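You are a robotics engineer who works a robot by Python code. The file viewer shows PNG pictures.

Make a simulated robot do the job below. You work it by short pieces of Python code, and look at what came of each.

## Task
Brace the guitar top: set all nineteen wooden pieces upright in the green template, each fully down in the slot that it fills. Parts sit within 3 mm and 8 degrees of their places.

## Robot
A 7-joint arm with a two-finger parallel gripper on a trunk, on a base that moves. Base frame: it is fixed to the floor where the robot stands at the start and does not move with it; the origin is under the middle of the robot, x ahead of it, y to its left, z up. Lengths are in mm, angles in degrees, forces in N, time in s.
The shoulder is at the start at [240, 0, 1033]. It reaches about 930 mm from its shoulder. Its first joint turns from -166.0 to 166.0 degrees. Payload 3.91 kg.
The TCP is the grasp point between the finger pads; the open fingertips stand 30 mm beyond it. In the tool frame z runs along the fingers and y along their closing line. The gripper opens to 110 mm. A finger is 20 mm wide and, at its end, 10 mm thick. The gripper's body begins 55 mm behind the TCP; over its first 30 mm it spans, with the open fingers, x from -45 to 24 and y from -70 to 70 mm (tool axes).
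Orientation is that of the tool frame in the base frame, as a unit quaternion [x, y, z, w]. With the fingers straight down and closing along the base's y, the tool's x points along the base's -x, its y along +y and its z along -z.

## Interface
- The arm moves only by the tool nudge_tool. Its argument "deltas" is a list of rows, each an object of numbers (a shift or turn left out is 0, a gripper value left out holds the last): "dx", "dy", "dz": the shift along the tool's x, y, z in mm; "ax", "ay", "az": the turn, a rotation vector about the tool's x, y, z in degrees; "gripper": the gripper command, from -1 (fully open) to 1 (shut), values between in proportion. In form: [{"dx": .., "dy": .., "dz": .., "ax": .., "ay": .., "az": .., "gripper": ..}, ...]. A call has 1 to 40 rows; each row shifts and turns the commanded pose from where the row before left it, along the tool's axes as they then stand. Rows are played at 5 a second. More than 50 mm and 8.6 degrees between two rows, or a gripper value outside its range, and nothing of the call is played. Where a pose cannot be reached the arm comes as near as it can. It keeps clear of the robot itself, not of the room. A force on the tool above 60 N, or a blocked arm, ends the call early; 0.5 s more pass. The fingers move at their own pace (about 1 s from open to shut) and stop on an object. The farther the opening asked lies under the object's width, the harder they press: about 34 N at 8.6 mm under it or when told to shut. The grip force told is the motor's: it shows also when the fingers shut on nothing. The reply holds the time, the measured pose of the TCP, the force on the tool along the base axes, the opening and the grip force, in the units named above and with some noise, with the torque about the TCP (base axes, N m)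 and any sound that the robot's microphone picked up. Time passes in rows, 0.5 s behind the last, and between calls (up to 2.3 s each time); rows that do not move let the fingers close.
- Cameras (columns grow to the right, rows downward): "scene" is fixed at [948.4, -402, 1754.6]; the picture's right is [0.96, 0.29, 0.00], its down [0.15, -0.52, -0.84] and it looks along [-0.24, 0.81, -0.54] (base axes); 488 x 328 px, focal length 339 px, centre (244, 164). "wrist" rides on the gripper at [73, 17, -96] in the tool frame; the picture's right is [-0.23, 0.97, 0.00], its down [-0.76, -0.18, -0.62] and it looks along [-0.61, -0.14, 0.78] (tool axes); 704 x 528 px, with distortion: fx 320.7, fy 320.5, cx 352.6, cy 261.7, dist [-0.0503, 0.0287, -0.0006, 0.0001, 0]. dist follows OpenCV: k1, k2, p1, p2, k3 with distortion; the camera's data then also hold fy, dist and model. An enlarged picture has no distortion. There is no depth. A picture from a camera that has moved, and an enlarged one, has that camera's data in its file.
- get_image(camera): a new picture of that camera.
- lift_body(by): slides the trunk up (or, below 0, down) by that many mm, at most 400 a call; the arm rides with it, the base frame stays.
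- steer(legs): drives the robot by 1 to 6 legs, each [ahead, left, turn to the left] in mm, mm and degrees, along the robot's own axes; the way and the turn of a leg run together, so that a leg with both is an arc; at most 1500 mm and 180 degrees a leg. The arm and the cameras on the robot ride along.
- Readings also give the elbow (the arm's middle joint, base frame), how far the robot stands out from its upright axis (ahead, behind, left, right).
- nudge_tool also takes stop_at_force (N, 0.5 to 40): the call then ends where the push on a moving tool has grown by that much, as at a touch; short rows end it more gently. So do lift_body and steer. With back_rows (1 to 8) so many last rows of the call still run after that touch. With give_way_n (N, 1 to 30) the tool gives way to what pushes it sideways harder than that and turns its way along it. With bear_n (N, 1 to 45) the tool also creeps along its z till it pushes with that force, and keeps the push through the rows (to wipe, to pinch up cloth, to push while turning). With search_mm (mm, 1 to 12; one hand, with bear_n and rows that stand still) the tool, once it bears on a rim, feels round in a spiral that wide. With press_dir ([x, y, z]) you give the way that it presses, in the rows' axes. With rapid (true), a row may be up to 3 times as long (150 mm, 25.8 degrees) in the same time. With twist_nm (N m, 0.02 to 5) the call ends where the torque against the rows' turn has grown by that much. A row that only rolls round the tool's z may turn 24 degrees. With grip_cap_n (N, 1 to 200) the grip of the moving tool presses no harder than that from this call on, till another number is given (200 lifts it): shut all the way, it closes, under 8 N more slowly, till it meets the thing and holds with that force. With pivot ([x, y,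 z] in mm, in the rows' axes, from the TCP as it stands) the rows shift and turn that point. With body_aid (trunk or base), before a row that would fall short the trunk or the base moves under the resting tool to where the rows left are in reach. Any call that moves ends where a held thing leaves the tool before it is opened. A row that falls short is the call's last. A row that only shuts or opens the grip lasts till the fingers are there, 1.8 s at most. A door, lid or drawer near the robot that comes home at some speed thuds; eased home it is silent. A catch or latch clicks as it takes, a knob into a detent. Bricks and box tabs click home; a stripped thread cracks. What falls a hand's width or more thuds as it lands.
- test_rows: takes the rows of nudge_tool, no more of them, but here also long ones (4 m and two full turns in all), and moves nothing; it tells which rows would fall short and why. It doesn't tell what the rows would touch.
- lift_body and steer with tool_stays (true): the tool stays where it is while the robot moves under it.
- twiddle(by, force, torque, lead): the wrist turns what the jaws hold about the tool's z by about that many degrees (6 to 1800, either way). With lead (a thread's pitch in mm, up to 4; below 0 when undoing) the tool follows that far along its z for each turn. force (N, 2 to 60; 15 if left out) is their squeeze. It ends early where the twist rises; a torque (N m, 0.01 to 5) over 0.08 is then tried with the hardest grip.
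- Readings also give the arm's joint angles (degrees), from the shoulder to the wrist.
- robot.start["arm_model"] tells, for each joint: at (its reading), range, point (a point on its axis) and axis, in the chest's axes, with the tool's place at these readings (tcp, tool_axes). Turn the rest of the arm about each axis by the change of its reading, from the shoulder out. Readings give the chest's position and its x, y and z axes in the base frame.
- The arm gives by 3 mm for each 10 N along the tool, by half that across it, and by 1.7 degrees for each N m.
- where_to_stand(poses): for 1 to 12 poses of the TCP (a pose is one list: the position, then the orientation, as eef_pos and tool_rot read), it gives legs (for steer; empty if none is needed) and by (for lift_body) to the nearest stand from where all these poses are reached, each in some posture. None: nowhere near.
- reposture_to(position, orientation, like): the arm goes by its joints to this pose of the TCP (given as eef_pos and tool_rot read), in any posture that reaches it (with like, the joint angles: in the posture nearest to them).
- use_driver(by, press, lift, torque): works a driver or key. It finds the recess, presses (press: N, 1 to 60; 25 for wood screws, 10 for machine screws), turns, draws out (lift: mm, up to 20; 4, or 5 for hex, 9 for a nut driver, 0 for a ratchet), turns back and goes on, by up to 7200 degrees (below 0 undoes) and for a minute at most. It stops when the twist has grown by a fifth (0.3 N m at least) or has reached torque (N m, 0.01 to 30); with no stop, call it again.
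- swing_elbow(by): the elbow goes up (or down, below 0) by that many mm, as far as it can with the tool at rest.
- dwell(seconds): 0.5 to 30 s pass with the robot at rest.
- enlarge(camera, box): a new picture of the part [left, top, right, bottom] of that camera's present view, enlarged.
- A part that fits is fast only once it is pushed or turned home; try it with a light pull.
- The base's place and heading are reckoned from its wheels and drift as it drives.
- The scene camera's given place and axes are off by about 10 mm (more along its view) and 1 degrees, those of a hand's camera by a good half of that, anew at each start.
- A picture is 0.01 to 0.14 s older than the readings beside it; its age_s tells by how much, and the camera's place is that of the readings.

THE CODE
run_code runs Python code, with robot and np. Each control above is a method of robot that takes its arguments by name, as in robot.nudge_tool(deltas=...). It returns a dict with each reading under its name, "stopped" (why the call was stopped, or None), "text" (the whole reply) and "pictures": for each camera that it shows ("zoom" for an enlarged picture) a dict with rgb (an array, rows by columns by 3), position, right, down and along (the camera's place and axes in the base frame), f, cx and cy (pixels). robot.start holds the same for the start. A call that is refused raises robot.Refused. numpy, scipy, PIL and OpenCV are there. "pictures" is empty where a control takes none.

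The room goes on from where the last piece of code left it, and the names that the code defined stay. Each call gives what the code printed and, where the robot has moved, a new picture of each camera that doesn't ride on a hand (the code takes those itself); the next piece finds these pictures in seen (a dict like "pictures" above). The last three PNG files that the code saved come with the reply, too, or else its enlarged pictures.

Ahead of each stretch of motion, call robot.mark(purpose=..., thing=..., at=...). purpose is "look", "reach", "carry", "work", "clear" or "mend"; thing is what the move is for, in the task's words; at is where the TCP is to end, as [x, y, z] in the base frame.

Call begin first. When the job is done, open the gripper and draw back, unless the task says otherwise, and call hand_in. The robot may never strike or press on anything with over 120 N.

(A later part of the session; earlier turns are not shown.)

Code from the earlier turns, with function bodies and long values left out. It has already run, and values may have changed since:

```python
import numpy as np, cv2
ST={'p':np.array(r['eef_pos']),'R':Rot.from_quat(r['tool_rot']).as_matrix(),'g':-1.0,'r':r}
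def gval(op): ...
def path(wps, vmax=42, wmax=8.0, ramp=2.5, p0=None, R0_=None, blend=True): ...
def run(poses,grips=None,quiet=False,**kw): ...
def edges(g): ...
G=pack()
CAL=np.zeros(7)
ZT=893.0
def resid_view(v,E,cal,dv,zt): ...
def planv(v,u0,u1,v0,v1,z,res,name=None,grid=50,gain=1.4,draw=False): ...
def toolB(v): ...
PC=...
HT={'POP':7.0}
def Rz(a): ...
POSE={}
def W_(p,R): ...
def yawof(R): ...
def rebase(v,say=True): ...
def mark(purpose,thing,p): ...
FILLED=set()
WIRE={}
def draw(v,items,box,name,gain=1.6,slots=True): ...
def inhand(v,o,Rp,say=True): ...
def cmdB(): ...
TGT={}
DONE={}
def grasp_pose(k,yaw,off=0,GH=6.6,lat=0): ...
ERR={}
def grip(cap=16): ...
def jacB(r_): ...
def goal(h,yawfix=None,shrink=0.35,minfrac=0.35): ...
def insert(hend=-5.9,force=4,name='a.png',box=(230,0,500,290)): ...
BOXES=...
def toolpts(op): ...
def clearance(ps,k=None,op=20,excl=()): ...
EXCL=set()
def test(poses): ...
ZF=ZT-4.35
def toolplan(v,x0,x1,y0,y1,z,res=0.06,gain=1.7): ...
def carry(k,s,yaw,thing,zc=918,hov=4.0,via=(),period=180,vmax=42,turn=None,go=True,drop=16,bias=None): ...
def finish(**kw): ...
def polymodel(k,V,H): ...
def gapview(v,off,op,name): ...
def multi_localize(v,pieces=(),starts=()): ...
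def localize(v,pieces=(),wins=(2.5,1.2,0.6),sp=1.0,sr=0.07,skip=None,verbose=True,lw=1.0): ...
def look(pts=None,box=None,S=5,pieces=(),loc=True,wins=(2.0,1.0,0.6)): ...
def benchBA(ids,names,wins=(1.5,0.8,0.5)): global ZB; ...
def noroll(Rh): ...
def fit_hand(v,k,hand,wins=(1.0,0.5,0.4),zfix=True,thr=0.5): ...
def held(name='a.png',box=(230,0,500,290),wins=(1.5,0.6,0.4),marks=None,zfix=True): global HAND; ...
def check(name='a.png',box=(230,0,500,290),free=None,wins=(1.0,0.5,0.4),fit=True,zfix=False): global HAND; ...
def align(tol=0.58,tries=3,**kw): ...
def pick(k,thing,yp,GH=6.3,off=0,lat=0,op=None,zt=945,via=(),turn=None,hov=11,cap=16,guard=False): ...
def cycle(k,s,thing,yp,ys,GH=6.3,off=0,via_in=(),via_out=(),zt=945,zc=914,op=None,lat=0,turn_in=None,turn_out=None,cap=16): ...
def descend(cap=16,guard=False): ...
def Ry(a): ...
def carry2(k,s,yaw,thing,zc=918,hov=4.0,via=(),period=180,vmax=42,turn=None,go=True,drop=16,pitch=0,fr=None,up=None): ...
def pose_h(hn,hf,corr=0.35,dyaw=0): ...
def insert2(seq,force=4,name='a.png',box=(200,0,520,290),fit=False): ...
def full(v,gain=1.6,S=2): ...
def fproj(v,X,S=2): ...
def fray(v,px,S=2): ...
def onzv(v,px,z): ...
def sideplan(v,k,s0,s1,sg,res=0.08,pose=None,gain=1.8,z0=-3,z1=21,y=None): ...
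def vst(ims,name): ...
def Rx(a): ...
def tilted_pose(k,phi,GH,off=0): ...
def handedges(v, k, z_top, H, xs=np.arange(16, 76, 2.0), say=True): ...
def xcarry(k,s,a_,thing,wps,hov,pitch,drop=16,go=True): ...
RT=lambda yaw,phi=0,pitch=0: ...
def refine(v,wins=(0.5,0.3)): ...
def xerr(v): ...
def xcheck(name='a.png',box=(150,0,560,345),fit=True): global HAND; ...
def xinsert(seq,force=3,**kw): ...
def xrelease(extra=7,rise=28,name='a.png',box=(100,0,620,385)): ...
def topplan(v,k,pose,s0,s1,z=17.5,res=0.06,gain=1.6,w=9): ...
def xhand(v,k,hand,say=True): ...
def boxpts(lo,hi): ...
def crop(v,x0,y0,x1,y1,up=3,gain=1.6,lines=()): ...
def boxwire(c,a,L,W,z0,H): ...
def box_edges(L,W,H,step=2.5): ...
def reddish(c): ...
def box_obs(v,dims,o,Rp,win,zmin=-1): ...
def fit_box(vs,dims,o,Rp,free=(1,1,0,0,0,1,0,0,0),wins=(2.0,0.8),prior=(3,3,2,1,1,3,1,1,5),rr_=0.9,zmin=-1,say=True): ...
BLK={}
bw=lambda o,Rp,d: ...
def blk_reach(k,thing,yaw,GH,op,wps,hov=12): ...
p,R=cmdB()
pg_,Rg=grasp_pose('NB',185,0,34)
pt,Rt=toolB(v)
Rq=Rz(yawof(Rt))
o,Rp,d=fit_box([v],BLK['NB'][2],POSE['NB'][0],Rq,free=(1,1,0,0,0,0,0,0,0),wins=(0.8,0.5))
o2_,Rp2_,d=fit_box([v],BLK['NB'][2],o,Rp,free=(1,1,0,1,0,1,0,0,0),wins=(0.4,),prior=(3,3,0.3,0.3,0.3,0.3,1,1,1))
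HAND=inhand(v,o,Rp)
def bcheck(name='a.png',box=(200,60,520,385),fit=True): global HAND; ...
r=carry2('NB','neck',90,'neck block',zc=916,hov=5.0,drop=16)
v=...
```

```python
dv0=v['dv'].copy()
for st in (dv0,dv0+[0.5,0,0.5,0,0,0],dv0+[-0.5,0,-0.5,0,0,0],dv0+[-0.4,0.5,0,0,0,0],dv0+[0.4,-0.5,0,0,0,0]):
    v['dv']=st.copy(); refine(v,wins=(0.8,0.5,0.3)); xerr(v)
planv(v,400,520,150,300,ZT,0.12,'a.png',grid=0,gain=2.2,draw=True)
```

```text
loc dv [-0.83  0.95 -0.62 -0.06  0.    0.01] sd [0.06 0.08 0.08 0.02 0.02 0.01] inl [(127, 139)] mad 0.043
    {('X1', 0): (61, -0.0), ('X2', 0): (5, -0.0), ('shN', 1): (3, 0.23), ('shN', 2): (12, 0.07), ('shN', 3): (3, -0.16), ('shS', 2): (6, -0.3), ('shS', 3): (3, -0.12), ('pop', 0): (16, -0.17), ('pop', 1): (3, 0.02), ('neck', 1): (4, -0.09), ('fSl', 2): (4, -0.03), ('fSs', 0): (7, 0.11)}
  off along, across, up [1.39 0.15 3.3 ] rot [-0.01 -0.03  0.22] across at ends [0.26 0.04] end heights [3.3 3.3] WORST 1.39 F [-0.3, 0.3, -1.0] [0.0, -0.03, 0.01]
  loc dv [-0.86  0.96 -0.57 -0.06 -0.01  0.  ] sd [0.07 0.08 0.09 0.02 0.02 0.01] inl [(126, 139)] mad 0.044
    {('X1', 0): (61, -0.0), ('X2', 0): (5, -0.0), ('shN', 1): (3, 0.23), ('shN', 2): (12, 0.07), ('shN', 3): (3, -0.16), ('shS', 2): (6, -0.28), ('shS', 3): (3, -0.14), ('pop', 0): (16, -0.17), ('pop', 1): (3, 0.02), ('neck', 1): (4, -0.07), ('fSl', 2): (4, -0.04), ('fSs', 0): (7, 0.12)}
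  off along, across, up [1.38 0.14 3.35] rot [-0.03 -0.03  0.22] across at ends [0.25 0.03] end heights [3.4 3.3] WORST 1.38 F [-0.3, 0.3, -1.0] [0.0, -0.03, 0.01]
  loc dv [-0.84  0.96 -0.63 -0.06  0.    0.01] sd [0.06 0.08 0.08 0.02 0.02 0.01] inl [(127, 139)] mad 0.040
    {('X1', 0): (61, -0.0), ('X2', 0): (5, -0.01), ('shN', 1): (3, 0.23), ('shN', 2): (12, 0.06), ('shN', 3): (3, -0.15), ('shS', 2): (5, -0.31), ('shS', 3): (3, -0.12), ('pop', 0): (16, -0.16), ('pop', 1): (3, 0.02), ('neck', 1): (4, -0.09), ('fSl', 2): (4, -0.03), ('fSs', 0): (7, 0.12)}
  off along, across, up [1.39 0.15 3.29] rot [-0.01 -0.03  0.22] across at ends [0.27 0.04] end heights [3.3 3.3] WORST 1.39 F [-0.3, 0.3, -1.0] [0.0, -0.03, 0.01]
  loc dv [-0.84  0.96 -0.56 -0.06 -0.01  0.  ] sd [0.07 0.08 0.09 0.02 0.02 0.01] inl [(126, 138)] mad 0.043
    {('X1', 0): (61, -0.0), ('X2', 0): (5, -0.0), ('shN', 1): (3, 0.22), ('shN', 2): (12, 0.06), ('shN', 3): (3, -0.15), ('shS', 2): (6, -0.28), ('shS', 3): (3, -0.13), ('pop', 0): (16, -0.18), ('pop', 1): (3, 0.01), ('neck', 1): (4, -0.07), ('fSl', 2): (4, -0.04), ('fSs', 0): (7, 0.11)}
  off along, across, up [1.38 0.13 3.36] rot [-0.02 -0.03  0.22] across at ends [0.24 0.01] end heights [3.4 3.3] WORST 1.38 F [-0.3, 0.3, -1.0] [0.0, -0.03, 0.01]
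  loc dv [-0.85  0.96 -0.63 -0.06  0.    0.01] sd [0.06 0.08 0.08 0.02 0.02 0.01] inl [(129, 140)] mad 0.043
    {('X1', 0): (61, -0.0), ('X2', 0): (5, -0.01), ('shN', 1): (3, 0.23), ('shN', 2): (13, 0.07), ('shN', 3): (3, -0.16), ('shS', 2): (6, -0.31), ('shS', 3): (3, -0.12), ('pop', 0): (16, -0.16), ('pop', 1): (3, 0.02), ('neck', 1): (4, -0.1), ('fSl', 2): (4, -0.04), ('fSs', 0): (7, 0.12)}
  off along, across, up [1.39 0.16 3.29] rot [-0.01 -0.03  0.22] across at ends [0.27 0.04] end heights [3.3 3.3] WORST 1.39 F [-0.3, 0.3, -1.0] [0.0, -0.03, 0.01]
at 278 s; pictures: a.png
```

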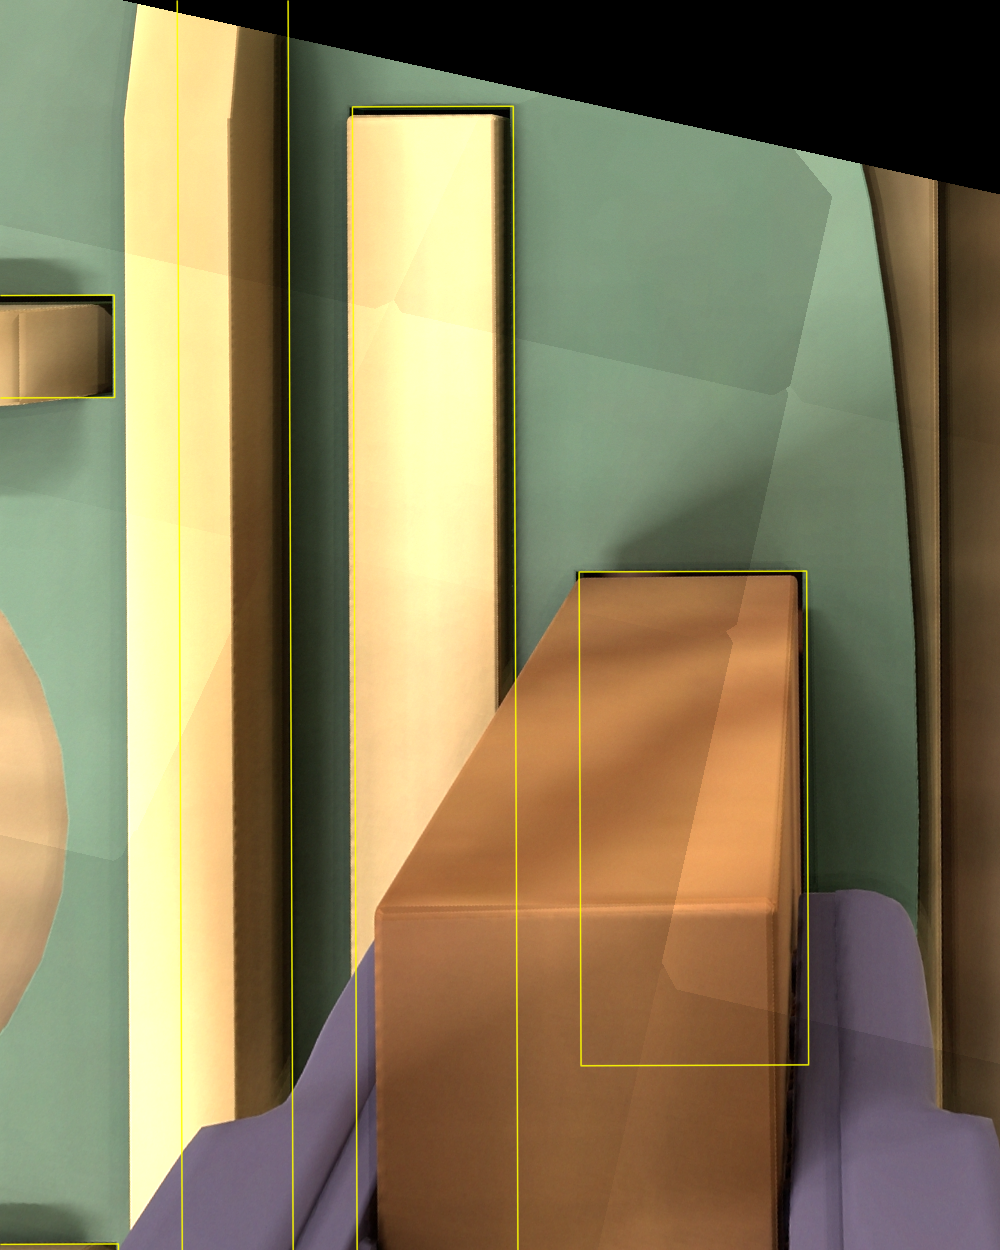

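```python
SKIP={'X1'}
def refine(v,wins=(0.6,0.4,0.3)):
    localize(v,(),wins=wins,skip=SKIP,verbose=False); print(v['txt'])
    rr=resid_view(v,edges(G),CAL,v['dv'],ZT); nm=edges(G)[4]; ids=v['obs'][:,0].astype(int)
    print('   ',{nm[i]:(int((ids==i).sum()),round(float(np.median(rr[ids==i])),2)) for i in sorted(set(ids)) if (ids==i).sum()>2})
refine(v); rebase(v); xerr(v)
h0=ERR['e'][2]; g=W_(*goal(1.7,yawfix=False)); run([W_(*goal(2.4,yawfix=False)),g,g,g]); v=bcheck()
```

```text
loc dv [-1.02  1.08 -0.47 -0.08 -0.06  0.04] sd [0.08 0.09 0.12 0.03 0.03 0.01] inl [(68, 81)] mad 0.065
    {('X2', 0): (9, 0.0), ('shN', 1): (3, 0.27), ('shN', 2): (12, 0.07), ('shN', 3): (3, -0.17), ('shS', 2): (6, -0.23), ('shS', 3): (3, -0.12), ('pop', 0): (16, -0.13), ('pop', 1): (3, -0.02), ('neck', 1): (4, -0.1), ('fSl', 2): (4, -0.01), ('fSs', 0): (7, 0.03)}
  tool [483.14 203.62 952.85] yaw 90.48 vs cmd [-0.06  0.08  0.1 ] [-0.02 -0.05  0.04] dv [-1.02  1.08 -0.47 -0.08 -0.06  0.04]
  off along, across, up [1.44 0.13 3.46] rot [-0.07 -0.01  0.26] across at ends [ 0.26 -0.  ] end heights [3.5 3.5] WORST 1.44 F [-0.3, 0.3, -1.0] [0.0, -0.03, 0.01]
n=4 t=278.9 stop=None B=[484.1 201.2 950.2] yaw=90.4 err=[ 0.9 -1.3 -0.9] rerr=[ 0.    0.05 -0.09] F=[0.2, 0.1, 0.3] op=25.6 gf=19.6 q=[20.9, 107.1, -85.8, 101.5, -72.4, 90.5, 35.7] elb=[ 669. -108. 1142.] chestz=1032.6
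  loc dv [-0.61 -1.28  0.25  0.01 -0.03 -0.01] sd [0.11 0.12 0.11 0.03 0.03 0.01] inl [(79, 79)] mad 0.008
  loc dv [-1.22 -1.11 -0.02 -0.05 -0.07  0.05] sd [0.08 0.08 0.11 0.02 0.03 0.01] inl [(77, 88)] mad 0.070
    {('X2', 0): (11, -0.01), ('shN', 1): (3, 0.24), ('shN', 2): (14, 0.07), ('shN', 3): (3, -0.14), ('shS', 2): (6, -0.18), ('shS', 3): (3, -0.13), ('pop', 0): (17, -0.17), ('neck', 1): (6, -0.07), ('fSl', 2): (4, -0.01), ('fSs', 0): (7, 0.04)}
  box [483.06 201.75 887.04] yaw 90.45 dims [57.85 25.9  70.06] sd [0.02 0.02] {0: (9, -0.14), 3: (16, 0.02), 5: (18, -0.03), 6: (18, -0.06), 8: (27, 0.07)}
  in hand [-0.34  0.06 63.87] [-0.19 -0.    0.  ]
  tool [483.13 202.08 950.9 ] yaw 90.45 vs cmd [-0.1  -0.45 -0.19] [-0.    0.01 -0.03] dv [-1.22 -1.11 -0.02 -0.05 -0.07  0.05]
  off along, across, up [-0.1   0.15  1.51] rot [-0.06 -0.01  0.23] across at ends [0.26 0.03] end heights [1.5 1.5] WORST 0.26 F [0.2, 0.1, 0.3] [0.01, -0.01, -0.02]
at 279 s; pictures: scene, a.png
```

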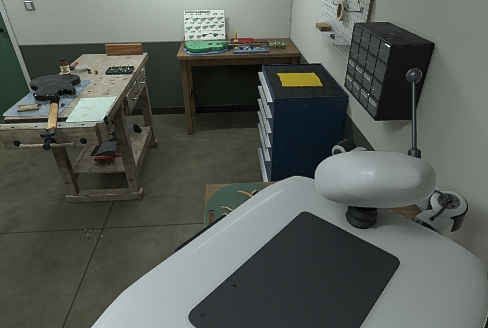

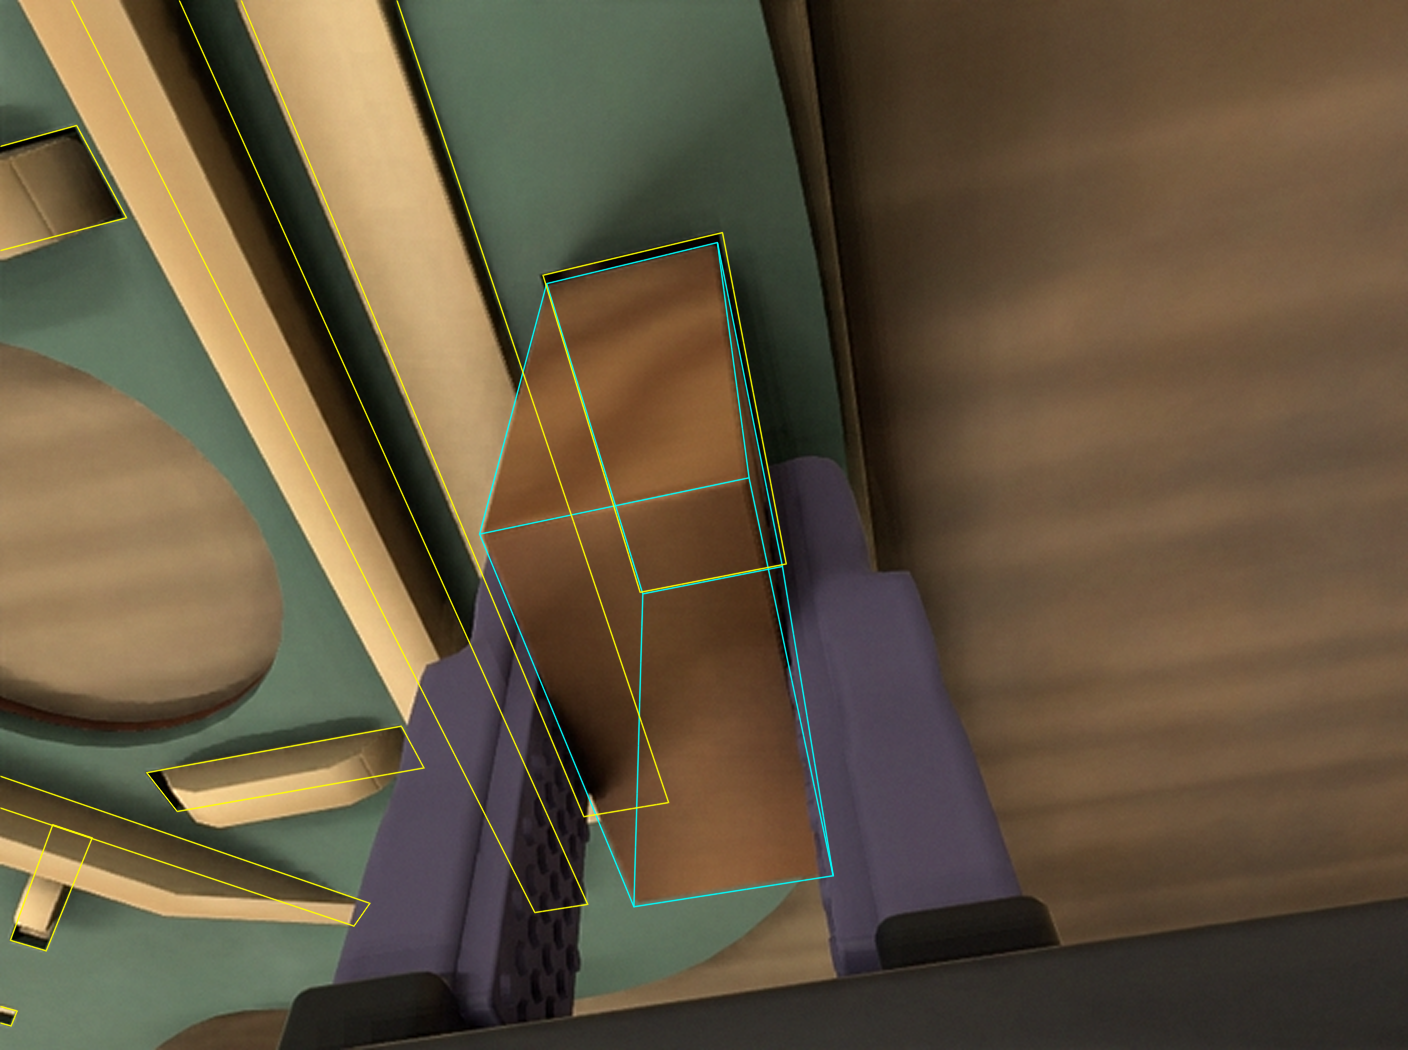

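```python
def binsert(hend=-5.6,force=4,**kw):
    h=ERR['e'][2]; hs=[]
    while h>hend+1e-6:
        h=max(hend,h-(1.7 if h>hend+2.6 else 0.9)); hs.append(h)
    r=run([W_(*goal(h,yawfix=False,minfrac=0.0)) for h in hs],stop_at_force=force)
    return bcheck(**kw)
v=binsert(fit=False)
```

```text
n=6 t=280.3 stop=None B=[483.7 201.3 944.2] yaw=90.4 err=[ 0.6 -0.7  0.4] rerr=[-0.06 -0.05 -0.06] F=[0.1, 0.2, 0.8] op=25.6 gf=19.5 q=[20.9, 106.7, -86.3, 101.9, -72.9, 90.0, 35.8] elb=[ 668. -109. 1139.] chestz=1032.6
  loc dv [-2.06 -0.12  0.18 -0.01 -0.08 -0.08] sd [0.11 0.11 0.11 0.03 0.03 0.01] inl [(78, 78)] mad 0.007
  loc dv [-2.68  0.05 -0.12 -0.07 -0.11 -0.02] sd [0.07 0.08 0.11 0.03 0.02 0.01] inl [(76, 80)] mad 0.064
    {('X2', 0): (9, 0.01), ('shN', 2): (12, 0.07), ('shN', 3): (3, -0.19), ('shS', 2): (4, -0.18), ('shS', 3): (3, -0.11), ('pop', 0): (17, -0.11), ('pop', 1): (3, -0.01), ('neck', 1): (6, -0.11), ('fSl', 2): (4, 0.0), ('fSs', 0): (7, 0.02)}
  tool [483.22 201.83 944.4 ] yaw 90.47 vs cmd [ 0.09 -0.25  0.61] [ 0.01 -0.03  0.02] dv [-2.68  0.05 -0.12 -0.07 -0.11 -0.02]
  off along, across, up [-0.34  0.03 -4.99] rot [-0.09 -0.01  0.24] across at ends [ 0.15 -0.1 ] end heights [-5. -5.] WORST 0.34 F [0.1, 0.2, 0.8] [0.0, -0.04, -0.04]
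at 280 s; pictures: scene, a.png
```

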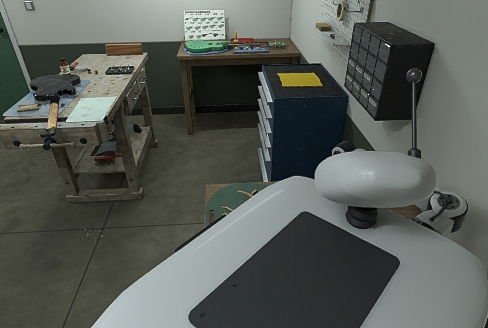

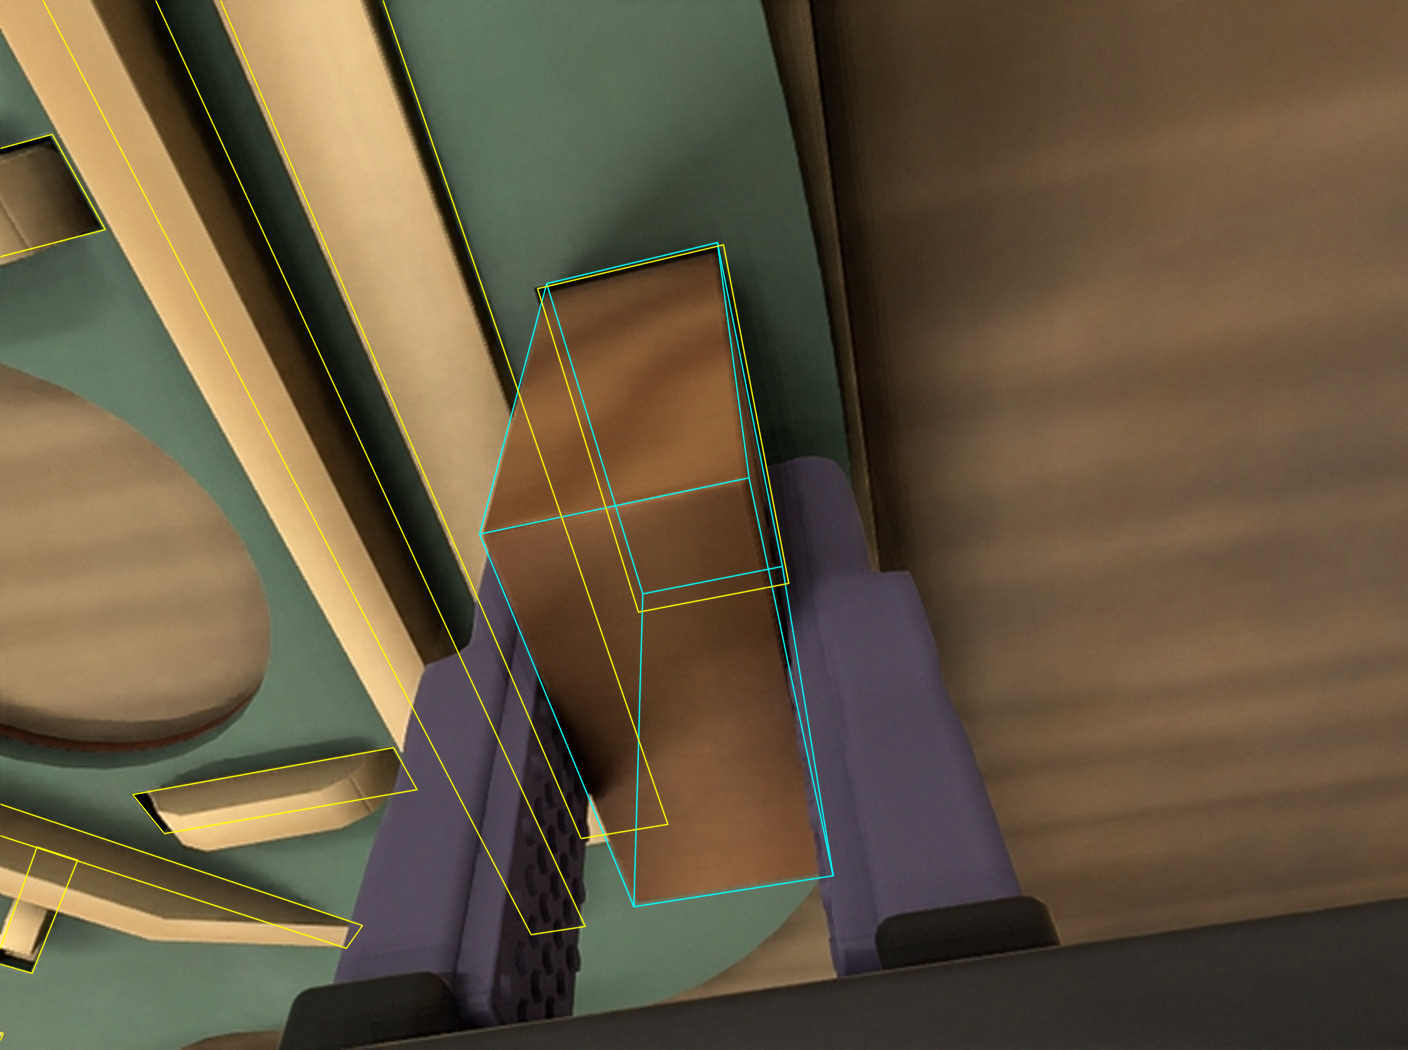

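```python
def brelease(extra=14,rise=52,name='a.png',box=(100,0,620,385)):
    k=TGT['k']; p,R=cmdB(); mark('clear',TGT['thing'],p+[0,0,rise])
    ps=[(ST['p'],ST['R'])]+path([W_(p+[0,0,rise],R)],vmax=22,ramp=1.5)
    r=run(ps,grips=[gval(PC[k][4]+extra)]+[None]*len(ps))
    v=look(); refine(v); rebase(v)
    o,Rp,d=fit_box([v],BLK[k][2],np.r_[TGT['c'],ZF],Rz(TGT['a']),free=(1,1,1,0,0,1,0,0,0),wins=(1.2,0.6),zmin=6)
    print('  vs slot',(Rz(TGT['a']).T@(o-np.r_[TGT['c'],ZF])).round(2),round(yawof(Rp)-TGT['a'],2))
    DONE[k]=(TGT['s'],o,Rp); FILLED.add(TGT['s']); draw(v,[(k,o,Rp)],box,name); return v
SKIP=set(); v=brelease()
BOXES['NB']=(np.array([469.,171,860]),np.array([497.,232,952])); EXCL.clear()
```

```text
n=5 t=282.1 stop=None B=[484.6 201.4 996.3] yaw=90.4 err=[ 1.4 -0.4 -0.1] rerr=[-0.07 -0.03 -0.07] F=[-0.5, -0.3, -0.8] op=40.5 gf=0.0 q=[20.7, 110.2, -82.3, 98.7, -68.8, 94.1, 34.4] elb=[ 662. -111. 1163.] chestz=1032.6
  loc dv [-0.   -0.11  0.21 -0.   -0.08 -0.1 ] sd [0.14 0.19 0.14 0.05 0.04 0.01] inl [(102, 103)] mad 0.014
  loc dv [ 0.1  -0.13  0.04  0.01 -0.03 -0.09] sd [0.04 0.06 0.06 0.01 0.01 0.01] inl [(198, 203)] mad 0.018
    {('X1', 0): (81, -0.0), ('X2', 0): (7, -0.02), ('shN', 0): (3, -0.03), ('shN', 1): (3, 0.22), ('shN', 2): (14, 0.01), ('shN', 3): (3, -0.04), ('shS', 3): (3, -0.01), ('trans', 0): (3, 0.08), ('trans', 3): (3, 0.02), ('pop', 0): (17, -0.04), ('pop', 1): (3, -0.04), ('neck', 1): (6, -0.0), ('toneL', 2): (3, -0.02), ('fSm', 2): (3, 0.01), ('fSl', 2): (4, -0.02), ('fSs', 0): (7, 0.01), ('bridge', 0): (9, -0.02), ('bridge', 1): (10, 0.01)}
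  tool [484.05 201.67 995.61] yaw 90.39 vs cmd [ 0.83 -0.16 -0.79] [ 0.04  0.01 -0.08] dv [ 0.1  -0.13  0.04  0.01 -0.03 -0.09]
  box [483.57 201.64 880.95] yaw 90.59 dims [57.85 25.9  70.06] sd [0.13 0.05 0.18 0.09] {0: (22, -0.01), 5: (18, 0.01), 8: (24, 0.01), 11: (25, -0.01)}
  vs slot [-0.21 -0.37 -0.22] 0.36
at 282 s; pictures: scene, a.png
```

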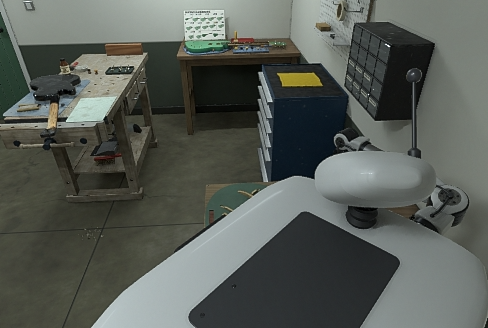

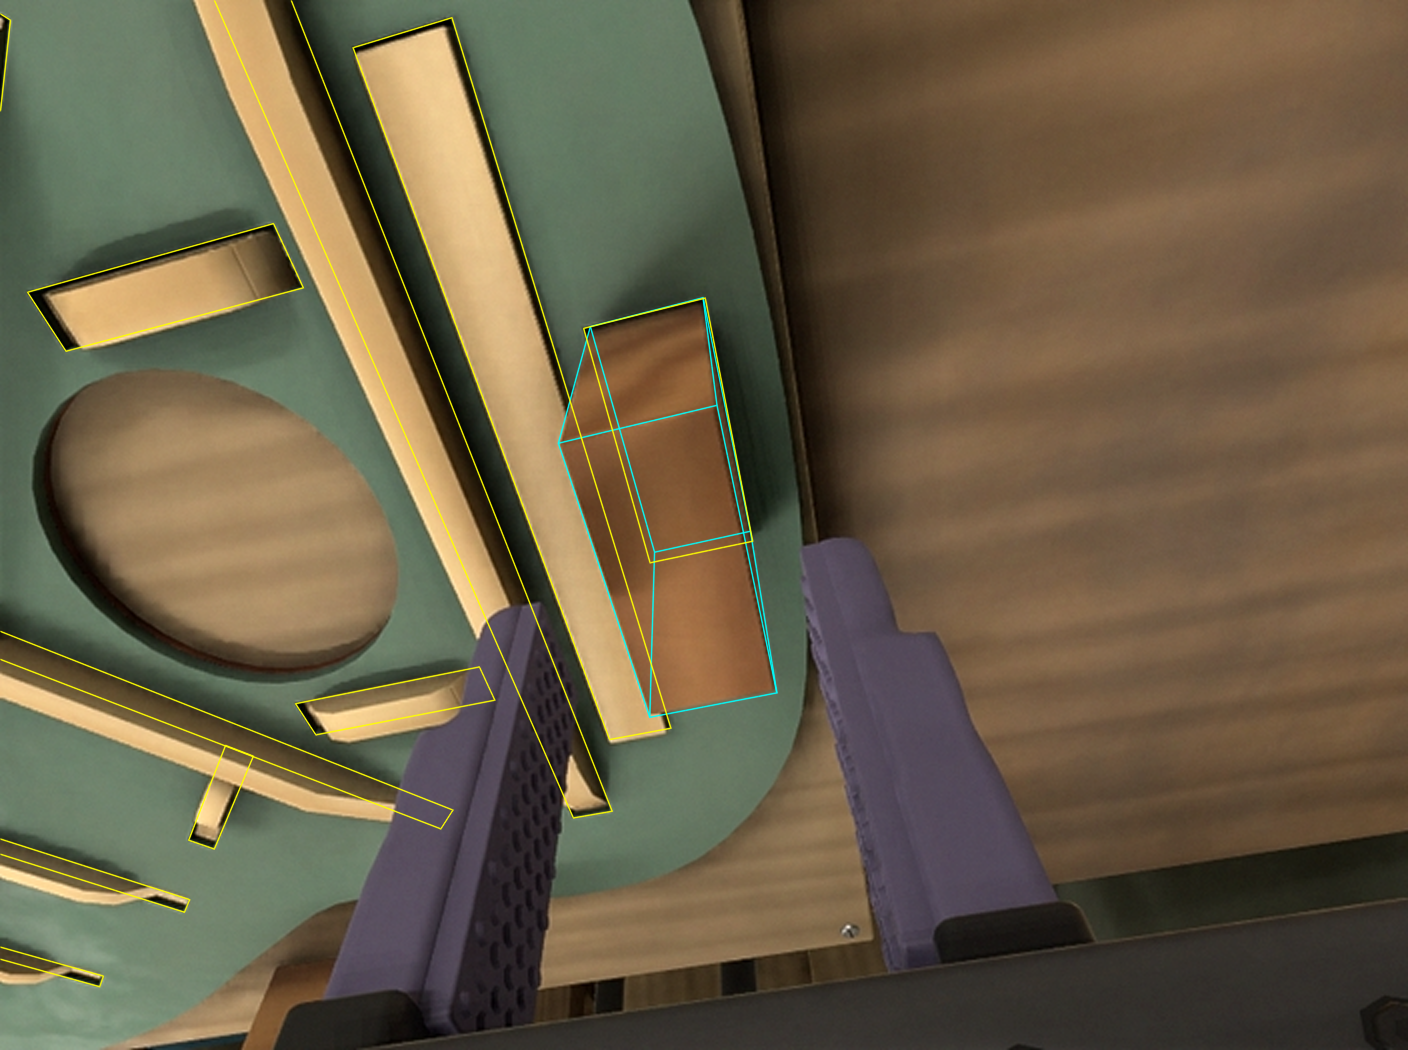

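```python
pg_,Rg=grasp_pose('TB',179,0,48.5); print(pg_,yawof(Rg))
r=blk_reach('TB','tail block',179,48.5,37,[(np.array([402,110,1014.]),RT(134)),(pg_+[10,11,57],RT(177))])
if r is not None and not r['stopped']:
    v=look(); refine(v); rebase(v)
    o,Rp,d=fit_box([v],BLK['TB'][2],POSE['TB'][0],Rz(yawof(Rg)),free=(1,1,0,0,0,1,0,0,1)); draw(v,[('TB',o,Rp)],(100,0,620,385),'a.png')
```

```text
[315.52  16.31 956.4 ] 178.91063881305897
  clearance {'NB': 12.8, 'wall': 299.9, 'cab': 175.8}
every row is in reach
[[481.0, 198.0, 997.0], [472.0, 188.0, 999.0], [458.0, 172.0, 1004.0], [444.0, 156.0, 1008.0], [429.0, 140.0, 1011.0], [415.0, 125.0, 1013.0], [401.0, 109.0, 1014.0], [388.0, 95.0, 1014.0], [376.0, 82.0, 1014.0], [363.0, 68.0, 1014.0], [350.0, 54.0, 1014.0], [336.0, 38.0, 1014.0], [317.0, 18.0, 1006.0], [316.0, 16.0, 982.0], [316.0, 16.0, 974.0], [316.0, 16.0, 970.0], [316.0, 16.0, 969.0], [316.0, 16.0, 968.0], [316.0, 16.0, 968.0]]
n=19 t=286.0 stop=None B=[314.2  16.1 968.4] yaw=-181.2 err=[-1.3 -0.2  0. ] rerr=[ 0.15 -0.21 -0.16] F=[0.4, -0.8, -0.4] op=36.8 gf=0.1 q=[15.9, 102.5, -67.6, 136.5, -65.2, 95.9, -9.6] elb=[ 657.  -84. 1120.] chestz=1031.4
  loc dv [-0.33  1.38  0.22  0.04  0.02 -0.01] sd [0.61 0.36 0.74 0.06 0.06 0.05] inl [(8, 8)] mad 0.010
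  loc dv [-0.15  1.31  0.26  0.05  0.05  0.01] sd [0.09 0.11 0.13 0.02 0.03 0.02] inl [(114, 114)] mad 0.020
    {('X2', 2): (6, 0.03), ('shS', 0): (13, -0.0), ('shS', 1): (3, -0.07), ('trans', 2): (37, -0.02), ('trans', 3): (3, -0.03), ('neck', 2): (14, 0.03), ('fSl', 0): (3, -0.05), ('fSl', 2): (6, -0.0), ('fSs', 0): (11, 0.0), ('fSs', 2): (6, 0.0)}
  tool [314.67  15.82 968.79] yaw 178.66 vs cmd [-0.85 -0.48  0.39] [ 0.03 -0.12 -0.25] dv [-0.15  1.31  0.26  0.05  0.05  0.01]
  box [315.33  16.33 877.9 ] yaw 179.06 dims [75.8  15.85 85.01] sd [0.04 0.02 0.03 0.06] {0: (25, 0.02), 3: (29, 0.03), 5: (10, -0.0), 6: (9, -0.07), 8: (33, 0.03), 11: (33, 0.02)}
at 286 s; pictures: scene, a.png
```

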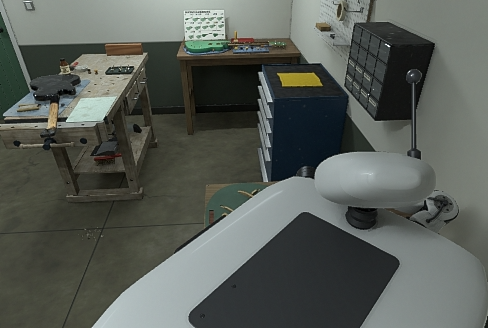

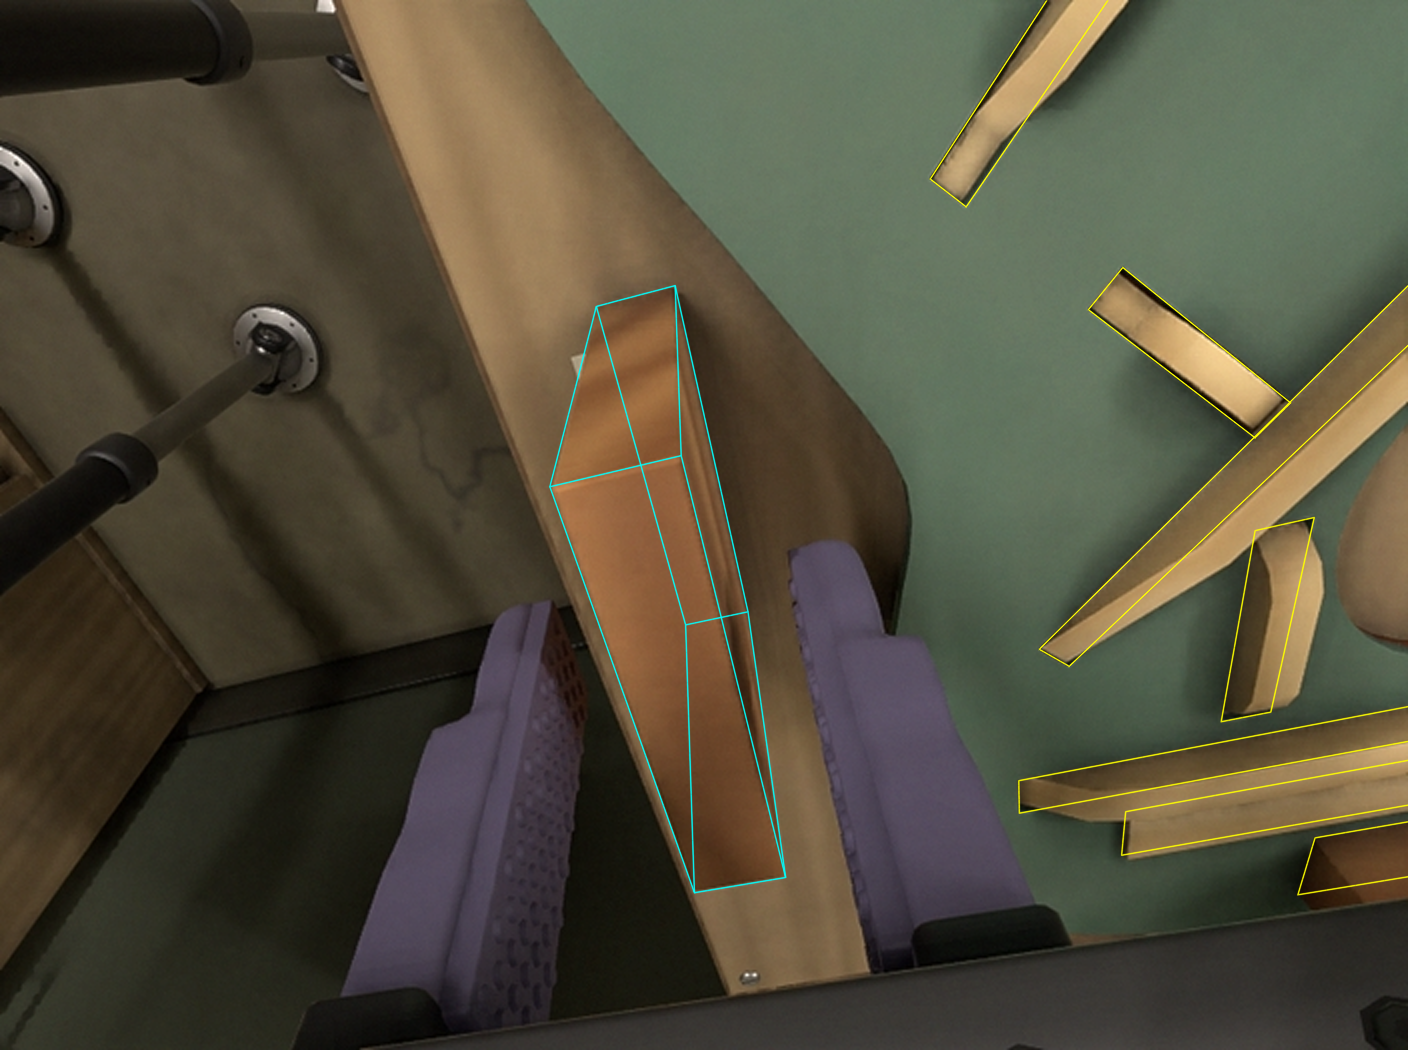

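```python
BLK['TB']=(o,Rp,np.array([75.8,15.85,85.0])); POSE['TB']=(o,Rp); HT['TB']=85.0; WIRE['TB']=boxwire([0,0],0,75.8,15.85,0,85.0)
p,R=cmdB(); pg_,Rg=grasp_pose('TB',179,0,48.5); d=pg_-p; d[:2]*=0.7
rows=[W_(p+d*f,R) for f in (0.4,0.8,1)]
r=run(rows); r=grip(22)
v=look(); refine(v); rebase(v); pt,Rt=toolB(v)
o,Rp,d=fit_box([v],BLK['TB'][2],POSE['TB'][0],Rz(yawof(Rt)),free=(1,1,0,0,0,0,0,0,0),wins=(0.8,0.5)); HAND=inhand(v,o,Rp)
o2_,Rp2_,d=fit_box([v],BLK['TB'][2],o,Rp,free=(1,1,0,1,0,1,0,0,0),wins=(0.4,),prior=(3,3,0.3,0.3,0.3,0.3,1,1,1)); inhand(v,o2_,Rp2_)
draw(v,[('TB',o,Rp)],(220,60,520,385),'a.png')
```

```text
n=3 t=286.9 stop=None B=[314.   15.6 956.1] yaw=-181.2 err=[-1.1 -0.6 -0.3] rerr=[ 0.08 -0.11  0.1 ] F=[0.4, -0.7, 0.1] op=36.8 gf=0.1 q=[15.9, 101.7, -69.6, 137.3, -67.2, 94.9, -9.4] elb=[ 660.  -81. 1114.] chestz=1031.4
n=1 t=288.3 stop=None B=[314.   15.6 956.1] yaw=-181.2 err=[-1.1 -0.6 -0.3] rerr=[ 0.08 -0.11  0.1 ] F=[0.1, 0.0, -0.5] op=15.3 gf=21.0 q=[15.9, 101.7, -69.6, 137.3, -67.2, 94.9, -9.4] elb=[ 660.  -81. 1114.] chestz=1031.4
  loc dv [ 0.2  -0.07 -0.06  0.04  0.04 -0.07] sd [0.63 0.36 0.72 0.06 0.06 0.05] inl [(11, 11)] mad 0.013
  loc dv [ 0.36 -0.06 -0.23  0.05  0.04 -0.07] sd [0.08 0.1  0.12 0.02 0.03 0.02] inl [(103, 104)] mad 0.024
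    {('X2', 2): (7, 0.01), ('shS', 0): (6, -0.02), ('shS', 1): (3, -0.07), ('trans', 2): (35, -0.02), ('trans', 3): (3, -0.04), ('neck', 2): (14, 0.02), ('fSl', 0): (3, -0.05), ('fSl', 2): (6, -0.01), ('fSs', 0): (9, 0.01), ('fSs', 2): (6, 0.01)}
  tool [314.48  16.49 955.41] yaw 178.66 vs cmd [-0.65  0.31 -0.99] [-0.03  0.    0.  ] dv [ 0.36 -0.06 -0.23  0.05  0.04 -0.07]
  box [315.15  16.36 877.9 ] yaw 178.66 dims [75.8  15.85 85.  ] sd [0.04 0.02] {0: (14, -0.12), 3: (21, 0.02), 5: (7, 0.05), 6: (6, -0.22), 8: (32, 0.04)}
  in hand [-0.53 -0.13 77.51] [0.01 0.11 0.  ]
  box [315.33  16.43 877.9 ] yaw 178.99 dims [75.8  15.85 85.  ] sd [0.04 0.03 0.03 0.05] {0: (14, -0.01), 3: (21, 0.02), 5: (7, -0.05), 6: (6, -0.07), 8: (32, 0.01)}
  in hand [-0.7  -0.05 77.51] [-0.05  0.11 -0.32]
at 288 s; pictures: scene, a.png
```

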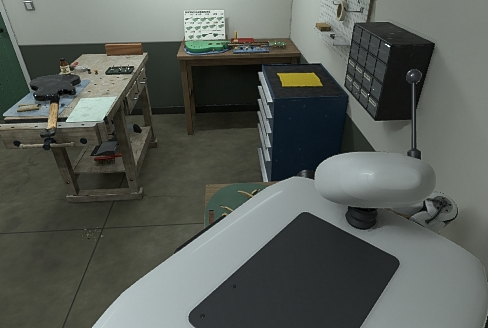

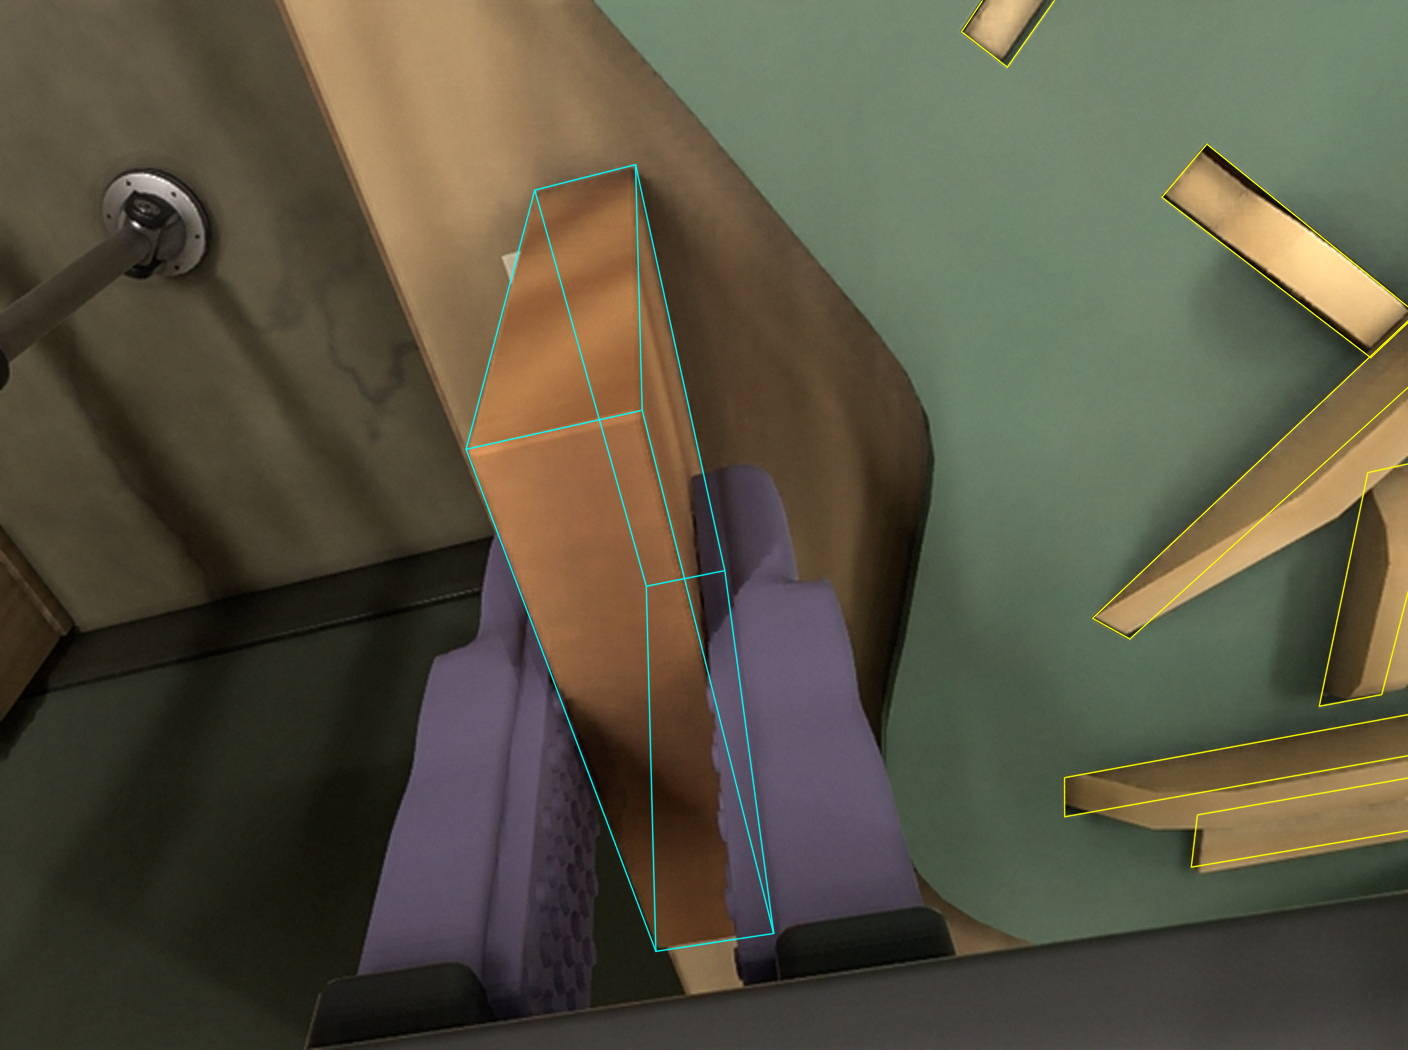

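```python
HAND=inhand(v,o2_,Rp2_)
def bcheck(name='a.png',box=(200,60,520,385),fit=True):
    global HAND
    v=look(); k=TGT['k']; refine(v); pt,Rt=toolB(v)
    if fit:
        o,Rp,d=fit_box([v],BLK[k][2],pt+Rt@HAND[0],Rt@HAND[1],free=(1,1,0,0,0,1,0,0,0),wins=(0.6,0.4),prior=(3,3,0.3,0.3,0.3,0.3,1,1,1)); HAND=inhand(v,o,Rp)
    rebase(v); o,Rp=xerr(v)
    if name: draw(v,[(k,o,Rp)],box,name)
    return v
r=carry2('TB','tail',90,'tail block',zc=916,hov=5.5,drop=16)
if r is not None and not r['stopped']: v=bcheck()
```

```text
in hand [-0.7  -0.05 77.51] [-0.05  0.11 -0.32]
  clearance {'NB': 158.5, 'wall': 475.8, 'cab': 449.0}
n=21 t=292.6 stop=None B=[ 13.2 200.4 967.7] yaw=90.1 err=[ 0.3 -0.4 -0.8] rerr=[-0.    0.22  0.17] F=[0.1, 0.2, 0.4] op=15.3 gf=21.1 q=[-42.8, 108.2, -91.4, 75.3, -72.1, 93.0, 73.0] elb=[ 349.   61. 1143.] chestz=1030.5
  loc dv [-0.04  0.32 -0.11  0.08 -0.06  0.01] sd [0.21 0.11 0.27 0.04 0.05 0.03] inl [(44, 44)] mad 0.011
  loc dv [-0.12  0.31 -0.18  0.07 -0.08  0.02] sd [0.07 0.05 0.09 0.02 0.02 0.01] inl [(159, 159)] mad 0.013
    {('tail', 1): (4, 0.01), ('cleatA', 0): (4, 0.01), ('cleatA', 1): (4, -0.01), ('cleatB', 1): (4, 0.02), ('cleatB', 2): (4, -0.02), ('X1', 2): (35, 0.0), ('toneL', 0): (49, 0.01), ('toneL', 2): (6, 0.01), ('toneS', 0): (5, -0.03), ('toneS', 2): (9, 0.01), ('fSm', 0): (4, -0.02), ('bridge', 3): (16, -0.01)}
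  box [ 13.88 199.25 891.63] yaw 90.45 dims [75.8  15.85 85.  ] sd [0.03 0.02 0.05] {0: (14, -0.0), 3: (21, 0.03), 5: (7, -0.04), 6: (10, -0.06), 8: (33, 0.03)}
  in hand [-0.71 -0.04 77.51] [-0.05  0.11 -0.31]
  tool [ 14.33 199.78 969.14] yaw 90.14 vs cmd [ 1.45 -0.98  0.61] [0.25 0.26 0.23] dv [-0.12  0.31 -0.18  0.07 -0.08  0.02]
  off along, across, up [-0.66 -1.12  6.11] rot [ 0.26 -0.25  0.21] across at ends [-0.98 -1.26] end heights [6.3 5.9] WORST 1.26 F [0.1, 0.2, 0.4] [0.01, 0.0, 0.0]
at 293 s; pictures: scene, a.png
```

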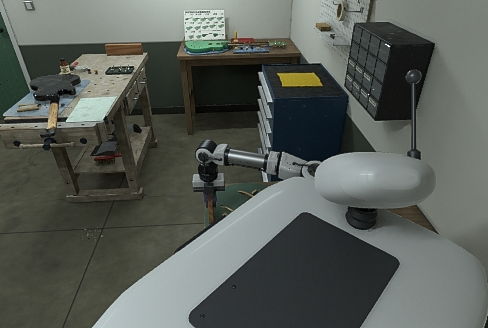

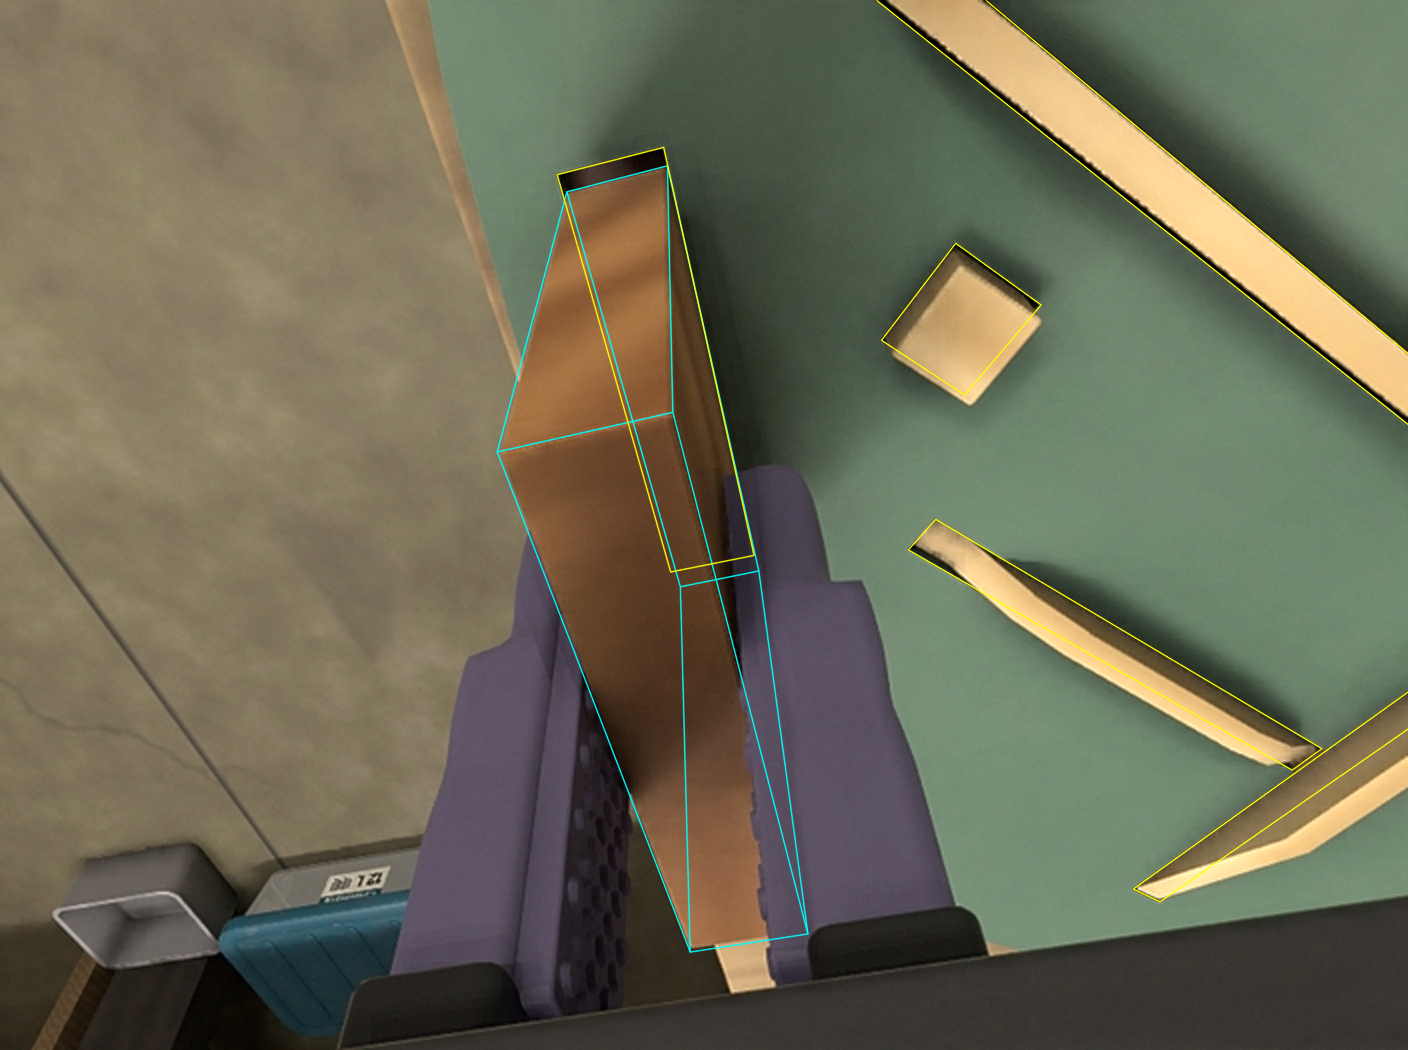

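```python
g=W_(*goal(1.8,yawfix=False)); run([W_(*goal(4.2,yawfix=False)),W_(*goal(2.5,yawfix=False)),g,g,g]); v=bcheck()
```

```text
n=5 t=293.7 stop=None B=[ 13.1 199.2 965.4] yaw=90.1 err=[-0.4 -1.   0.6] rerr=[-0.14 -0.11 -0.06] F=[-0.7, 0.0, 0.5] op=15.3 gf=20.1 q=[-42.9, 107.9, -91.6, 75.4, -72.3, 92.7, 73.0] elb=[ 349.   62. 1139.] chestz=1030.5
  loc dv [-0.24 -0.23 -0.47  0.02 -0.02 -0.09] sd [0.21 0.11 0.27 0.04 0.05 0.03] inl [(42, 42)] mad 0.013
  loc dv [-0.22 -0.25 -0.49  0.02 -0.02 -0.1 ] sd [0.07 0.05 0.09 0.02 0.02 0.01] inl [(155, 156)] mad 0.016
    {('tail', 1): (4, 0.02), ('cleatA', 0): (4, 0.02), ('cleatA', 1): (4, -0.01), ('cleatB', 1): (4, 0.02), ('cleatB', 2): (4, -0.02), ('X1', 2): (34, -0.0), ('toneL', 0): (49, 0.01), ('toneL', 2): (6, 0.01), ('toneS', 0): (5, -0.03), ('toneS', 2): (12, 0.01), ('fSm', 0): (4, 0.02), ('bridge', 3): (14, -0.01)}
  box [ 12.88 199.32 887.73] yaw 90.45 dims [75.8  15.85 85.  ] sd [0.03 0.02 0.04] {0: (14, -0.0), 3: (21, 0.02), 5: (7, -0.05), 6: (10, -0.06), 8: (33, 0.03)}
  in hand [-0.71 -0.04 77.51] [-0.05  0.11 -0.3 ]
  tool [ 13.33 199.87 965.25] yaw 90.15 vs cmd [-0.18 -0.4   0.41] [-0.01 -0.    0.01] dv [-0.22 -0.25 -0.49  0.02 -0.02 -0.1 ]
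  off along, across, up [-0.59 -0.12  2.21] rot [ 0.26 -0.24  0.22] across at ends [ 0.03 -0.26] end heights [2.4 2.1] WORST 0.59 F [-0.7, 0.0, 0.5] [0.02, 0.02, 0.04]
at 294 s; pictures: scene, a.png
```

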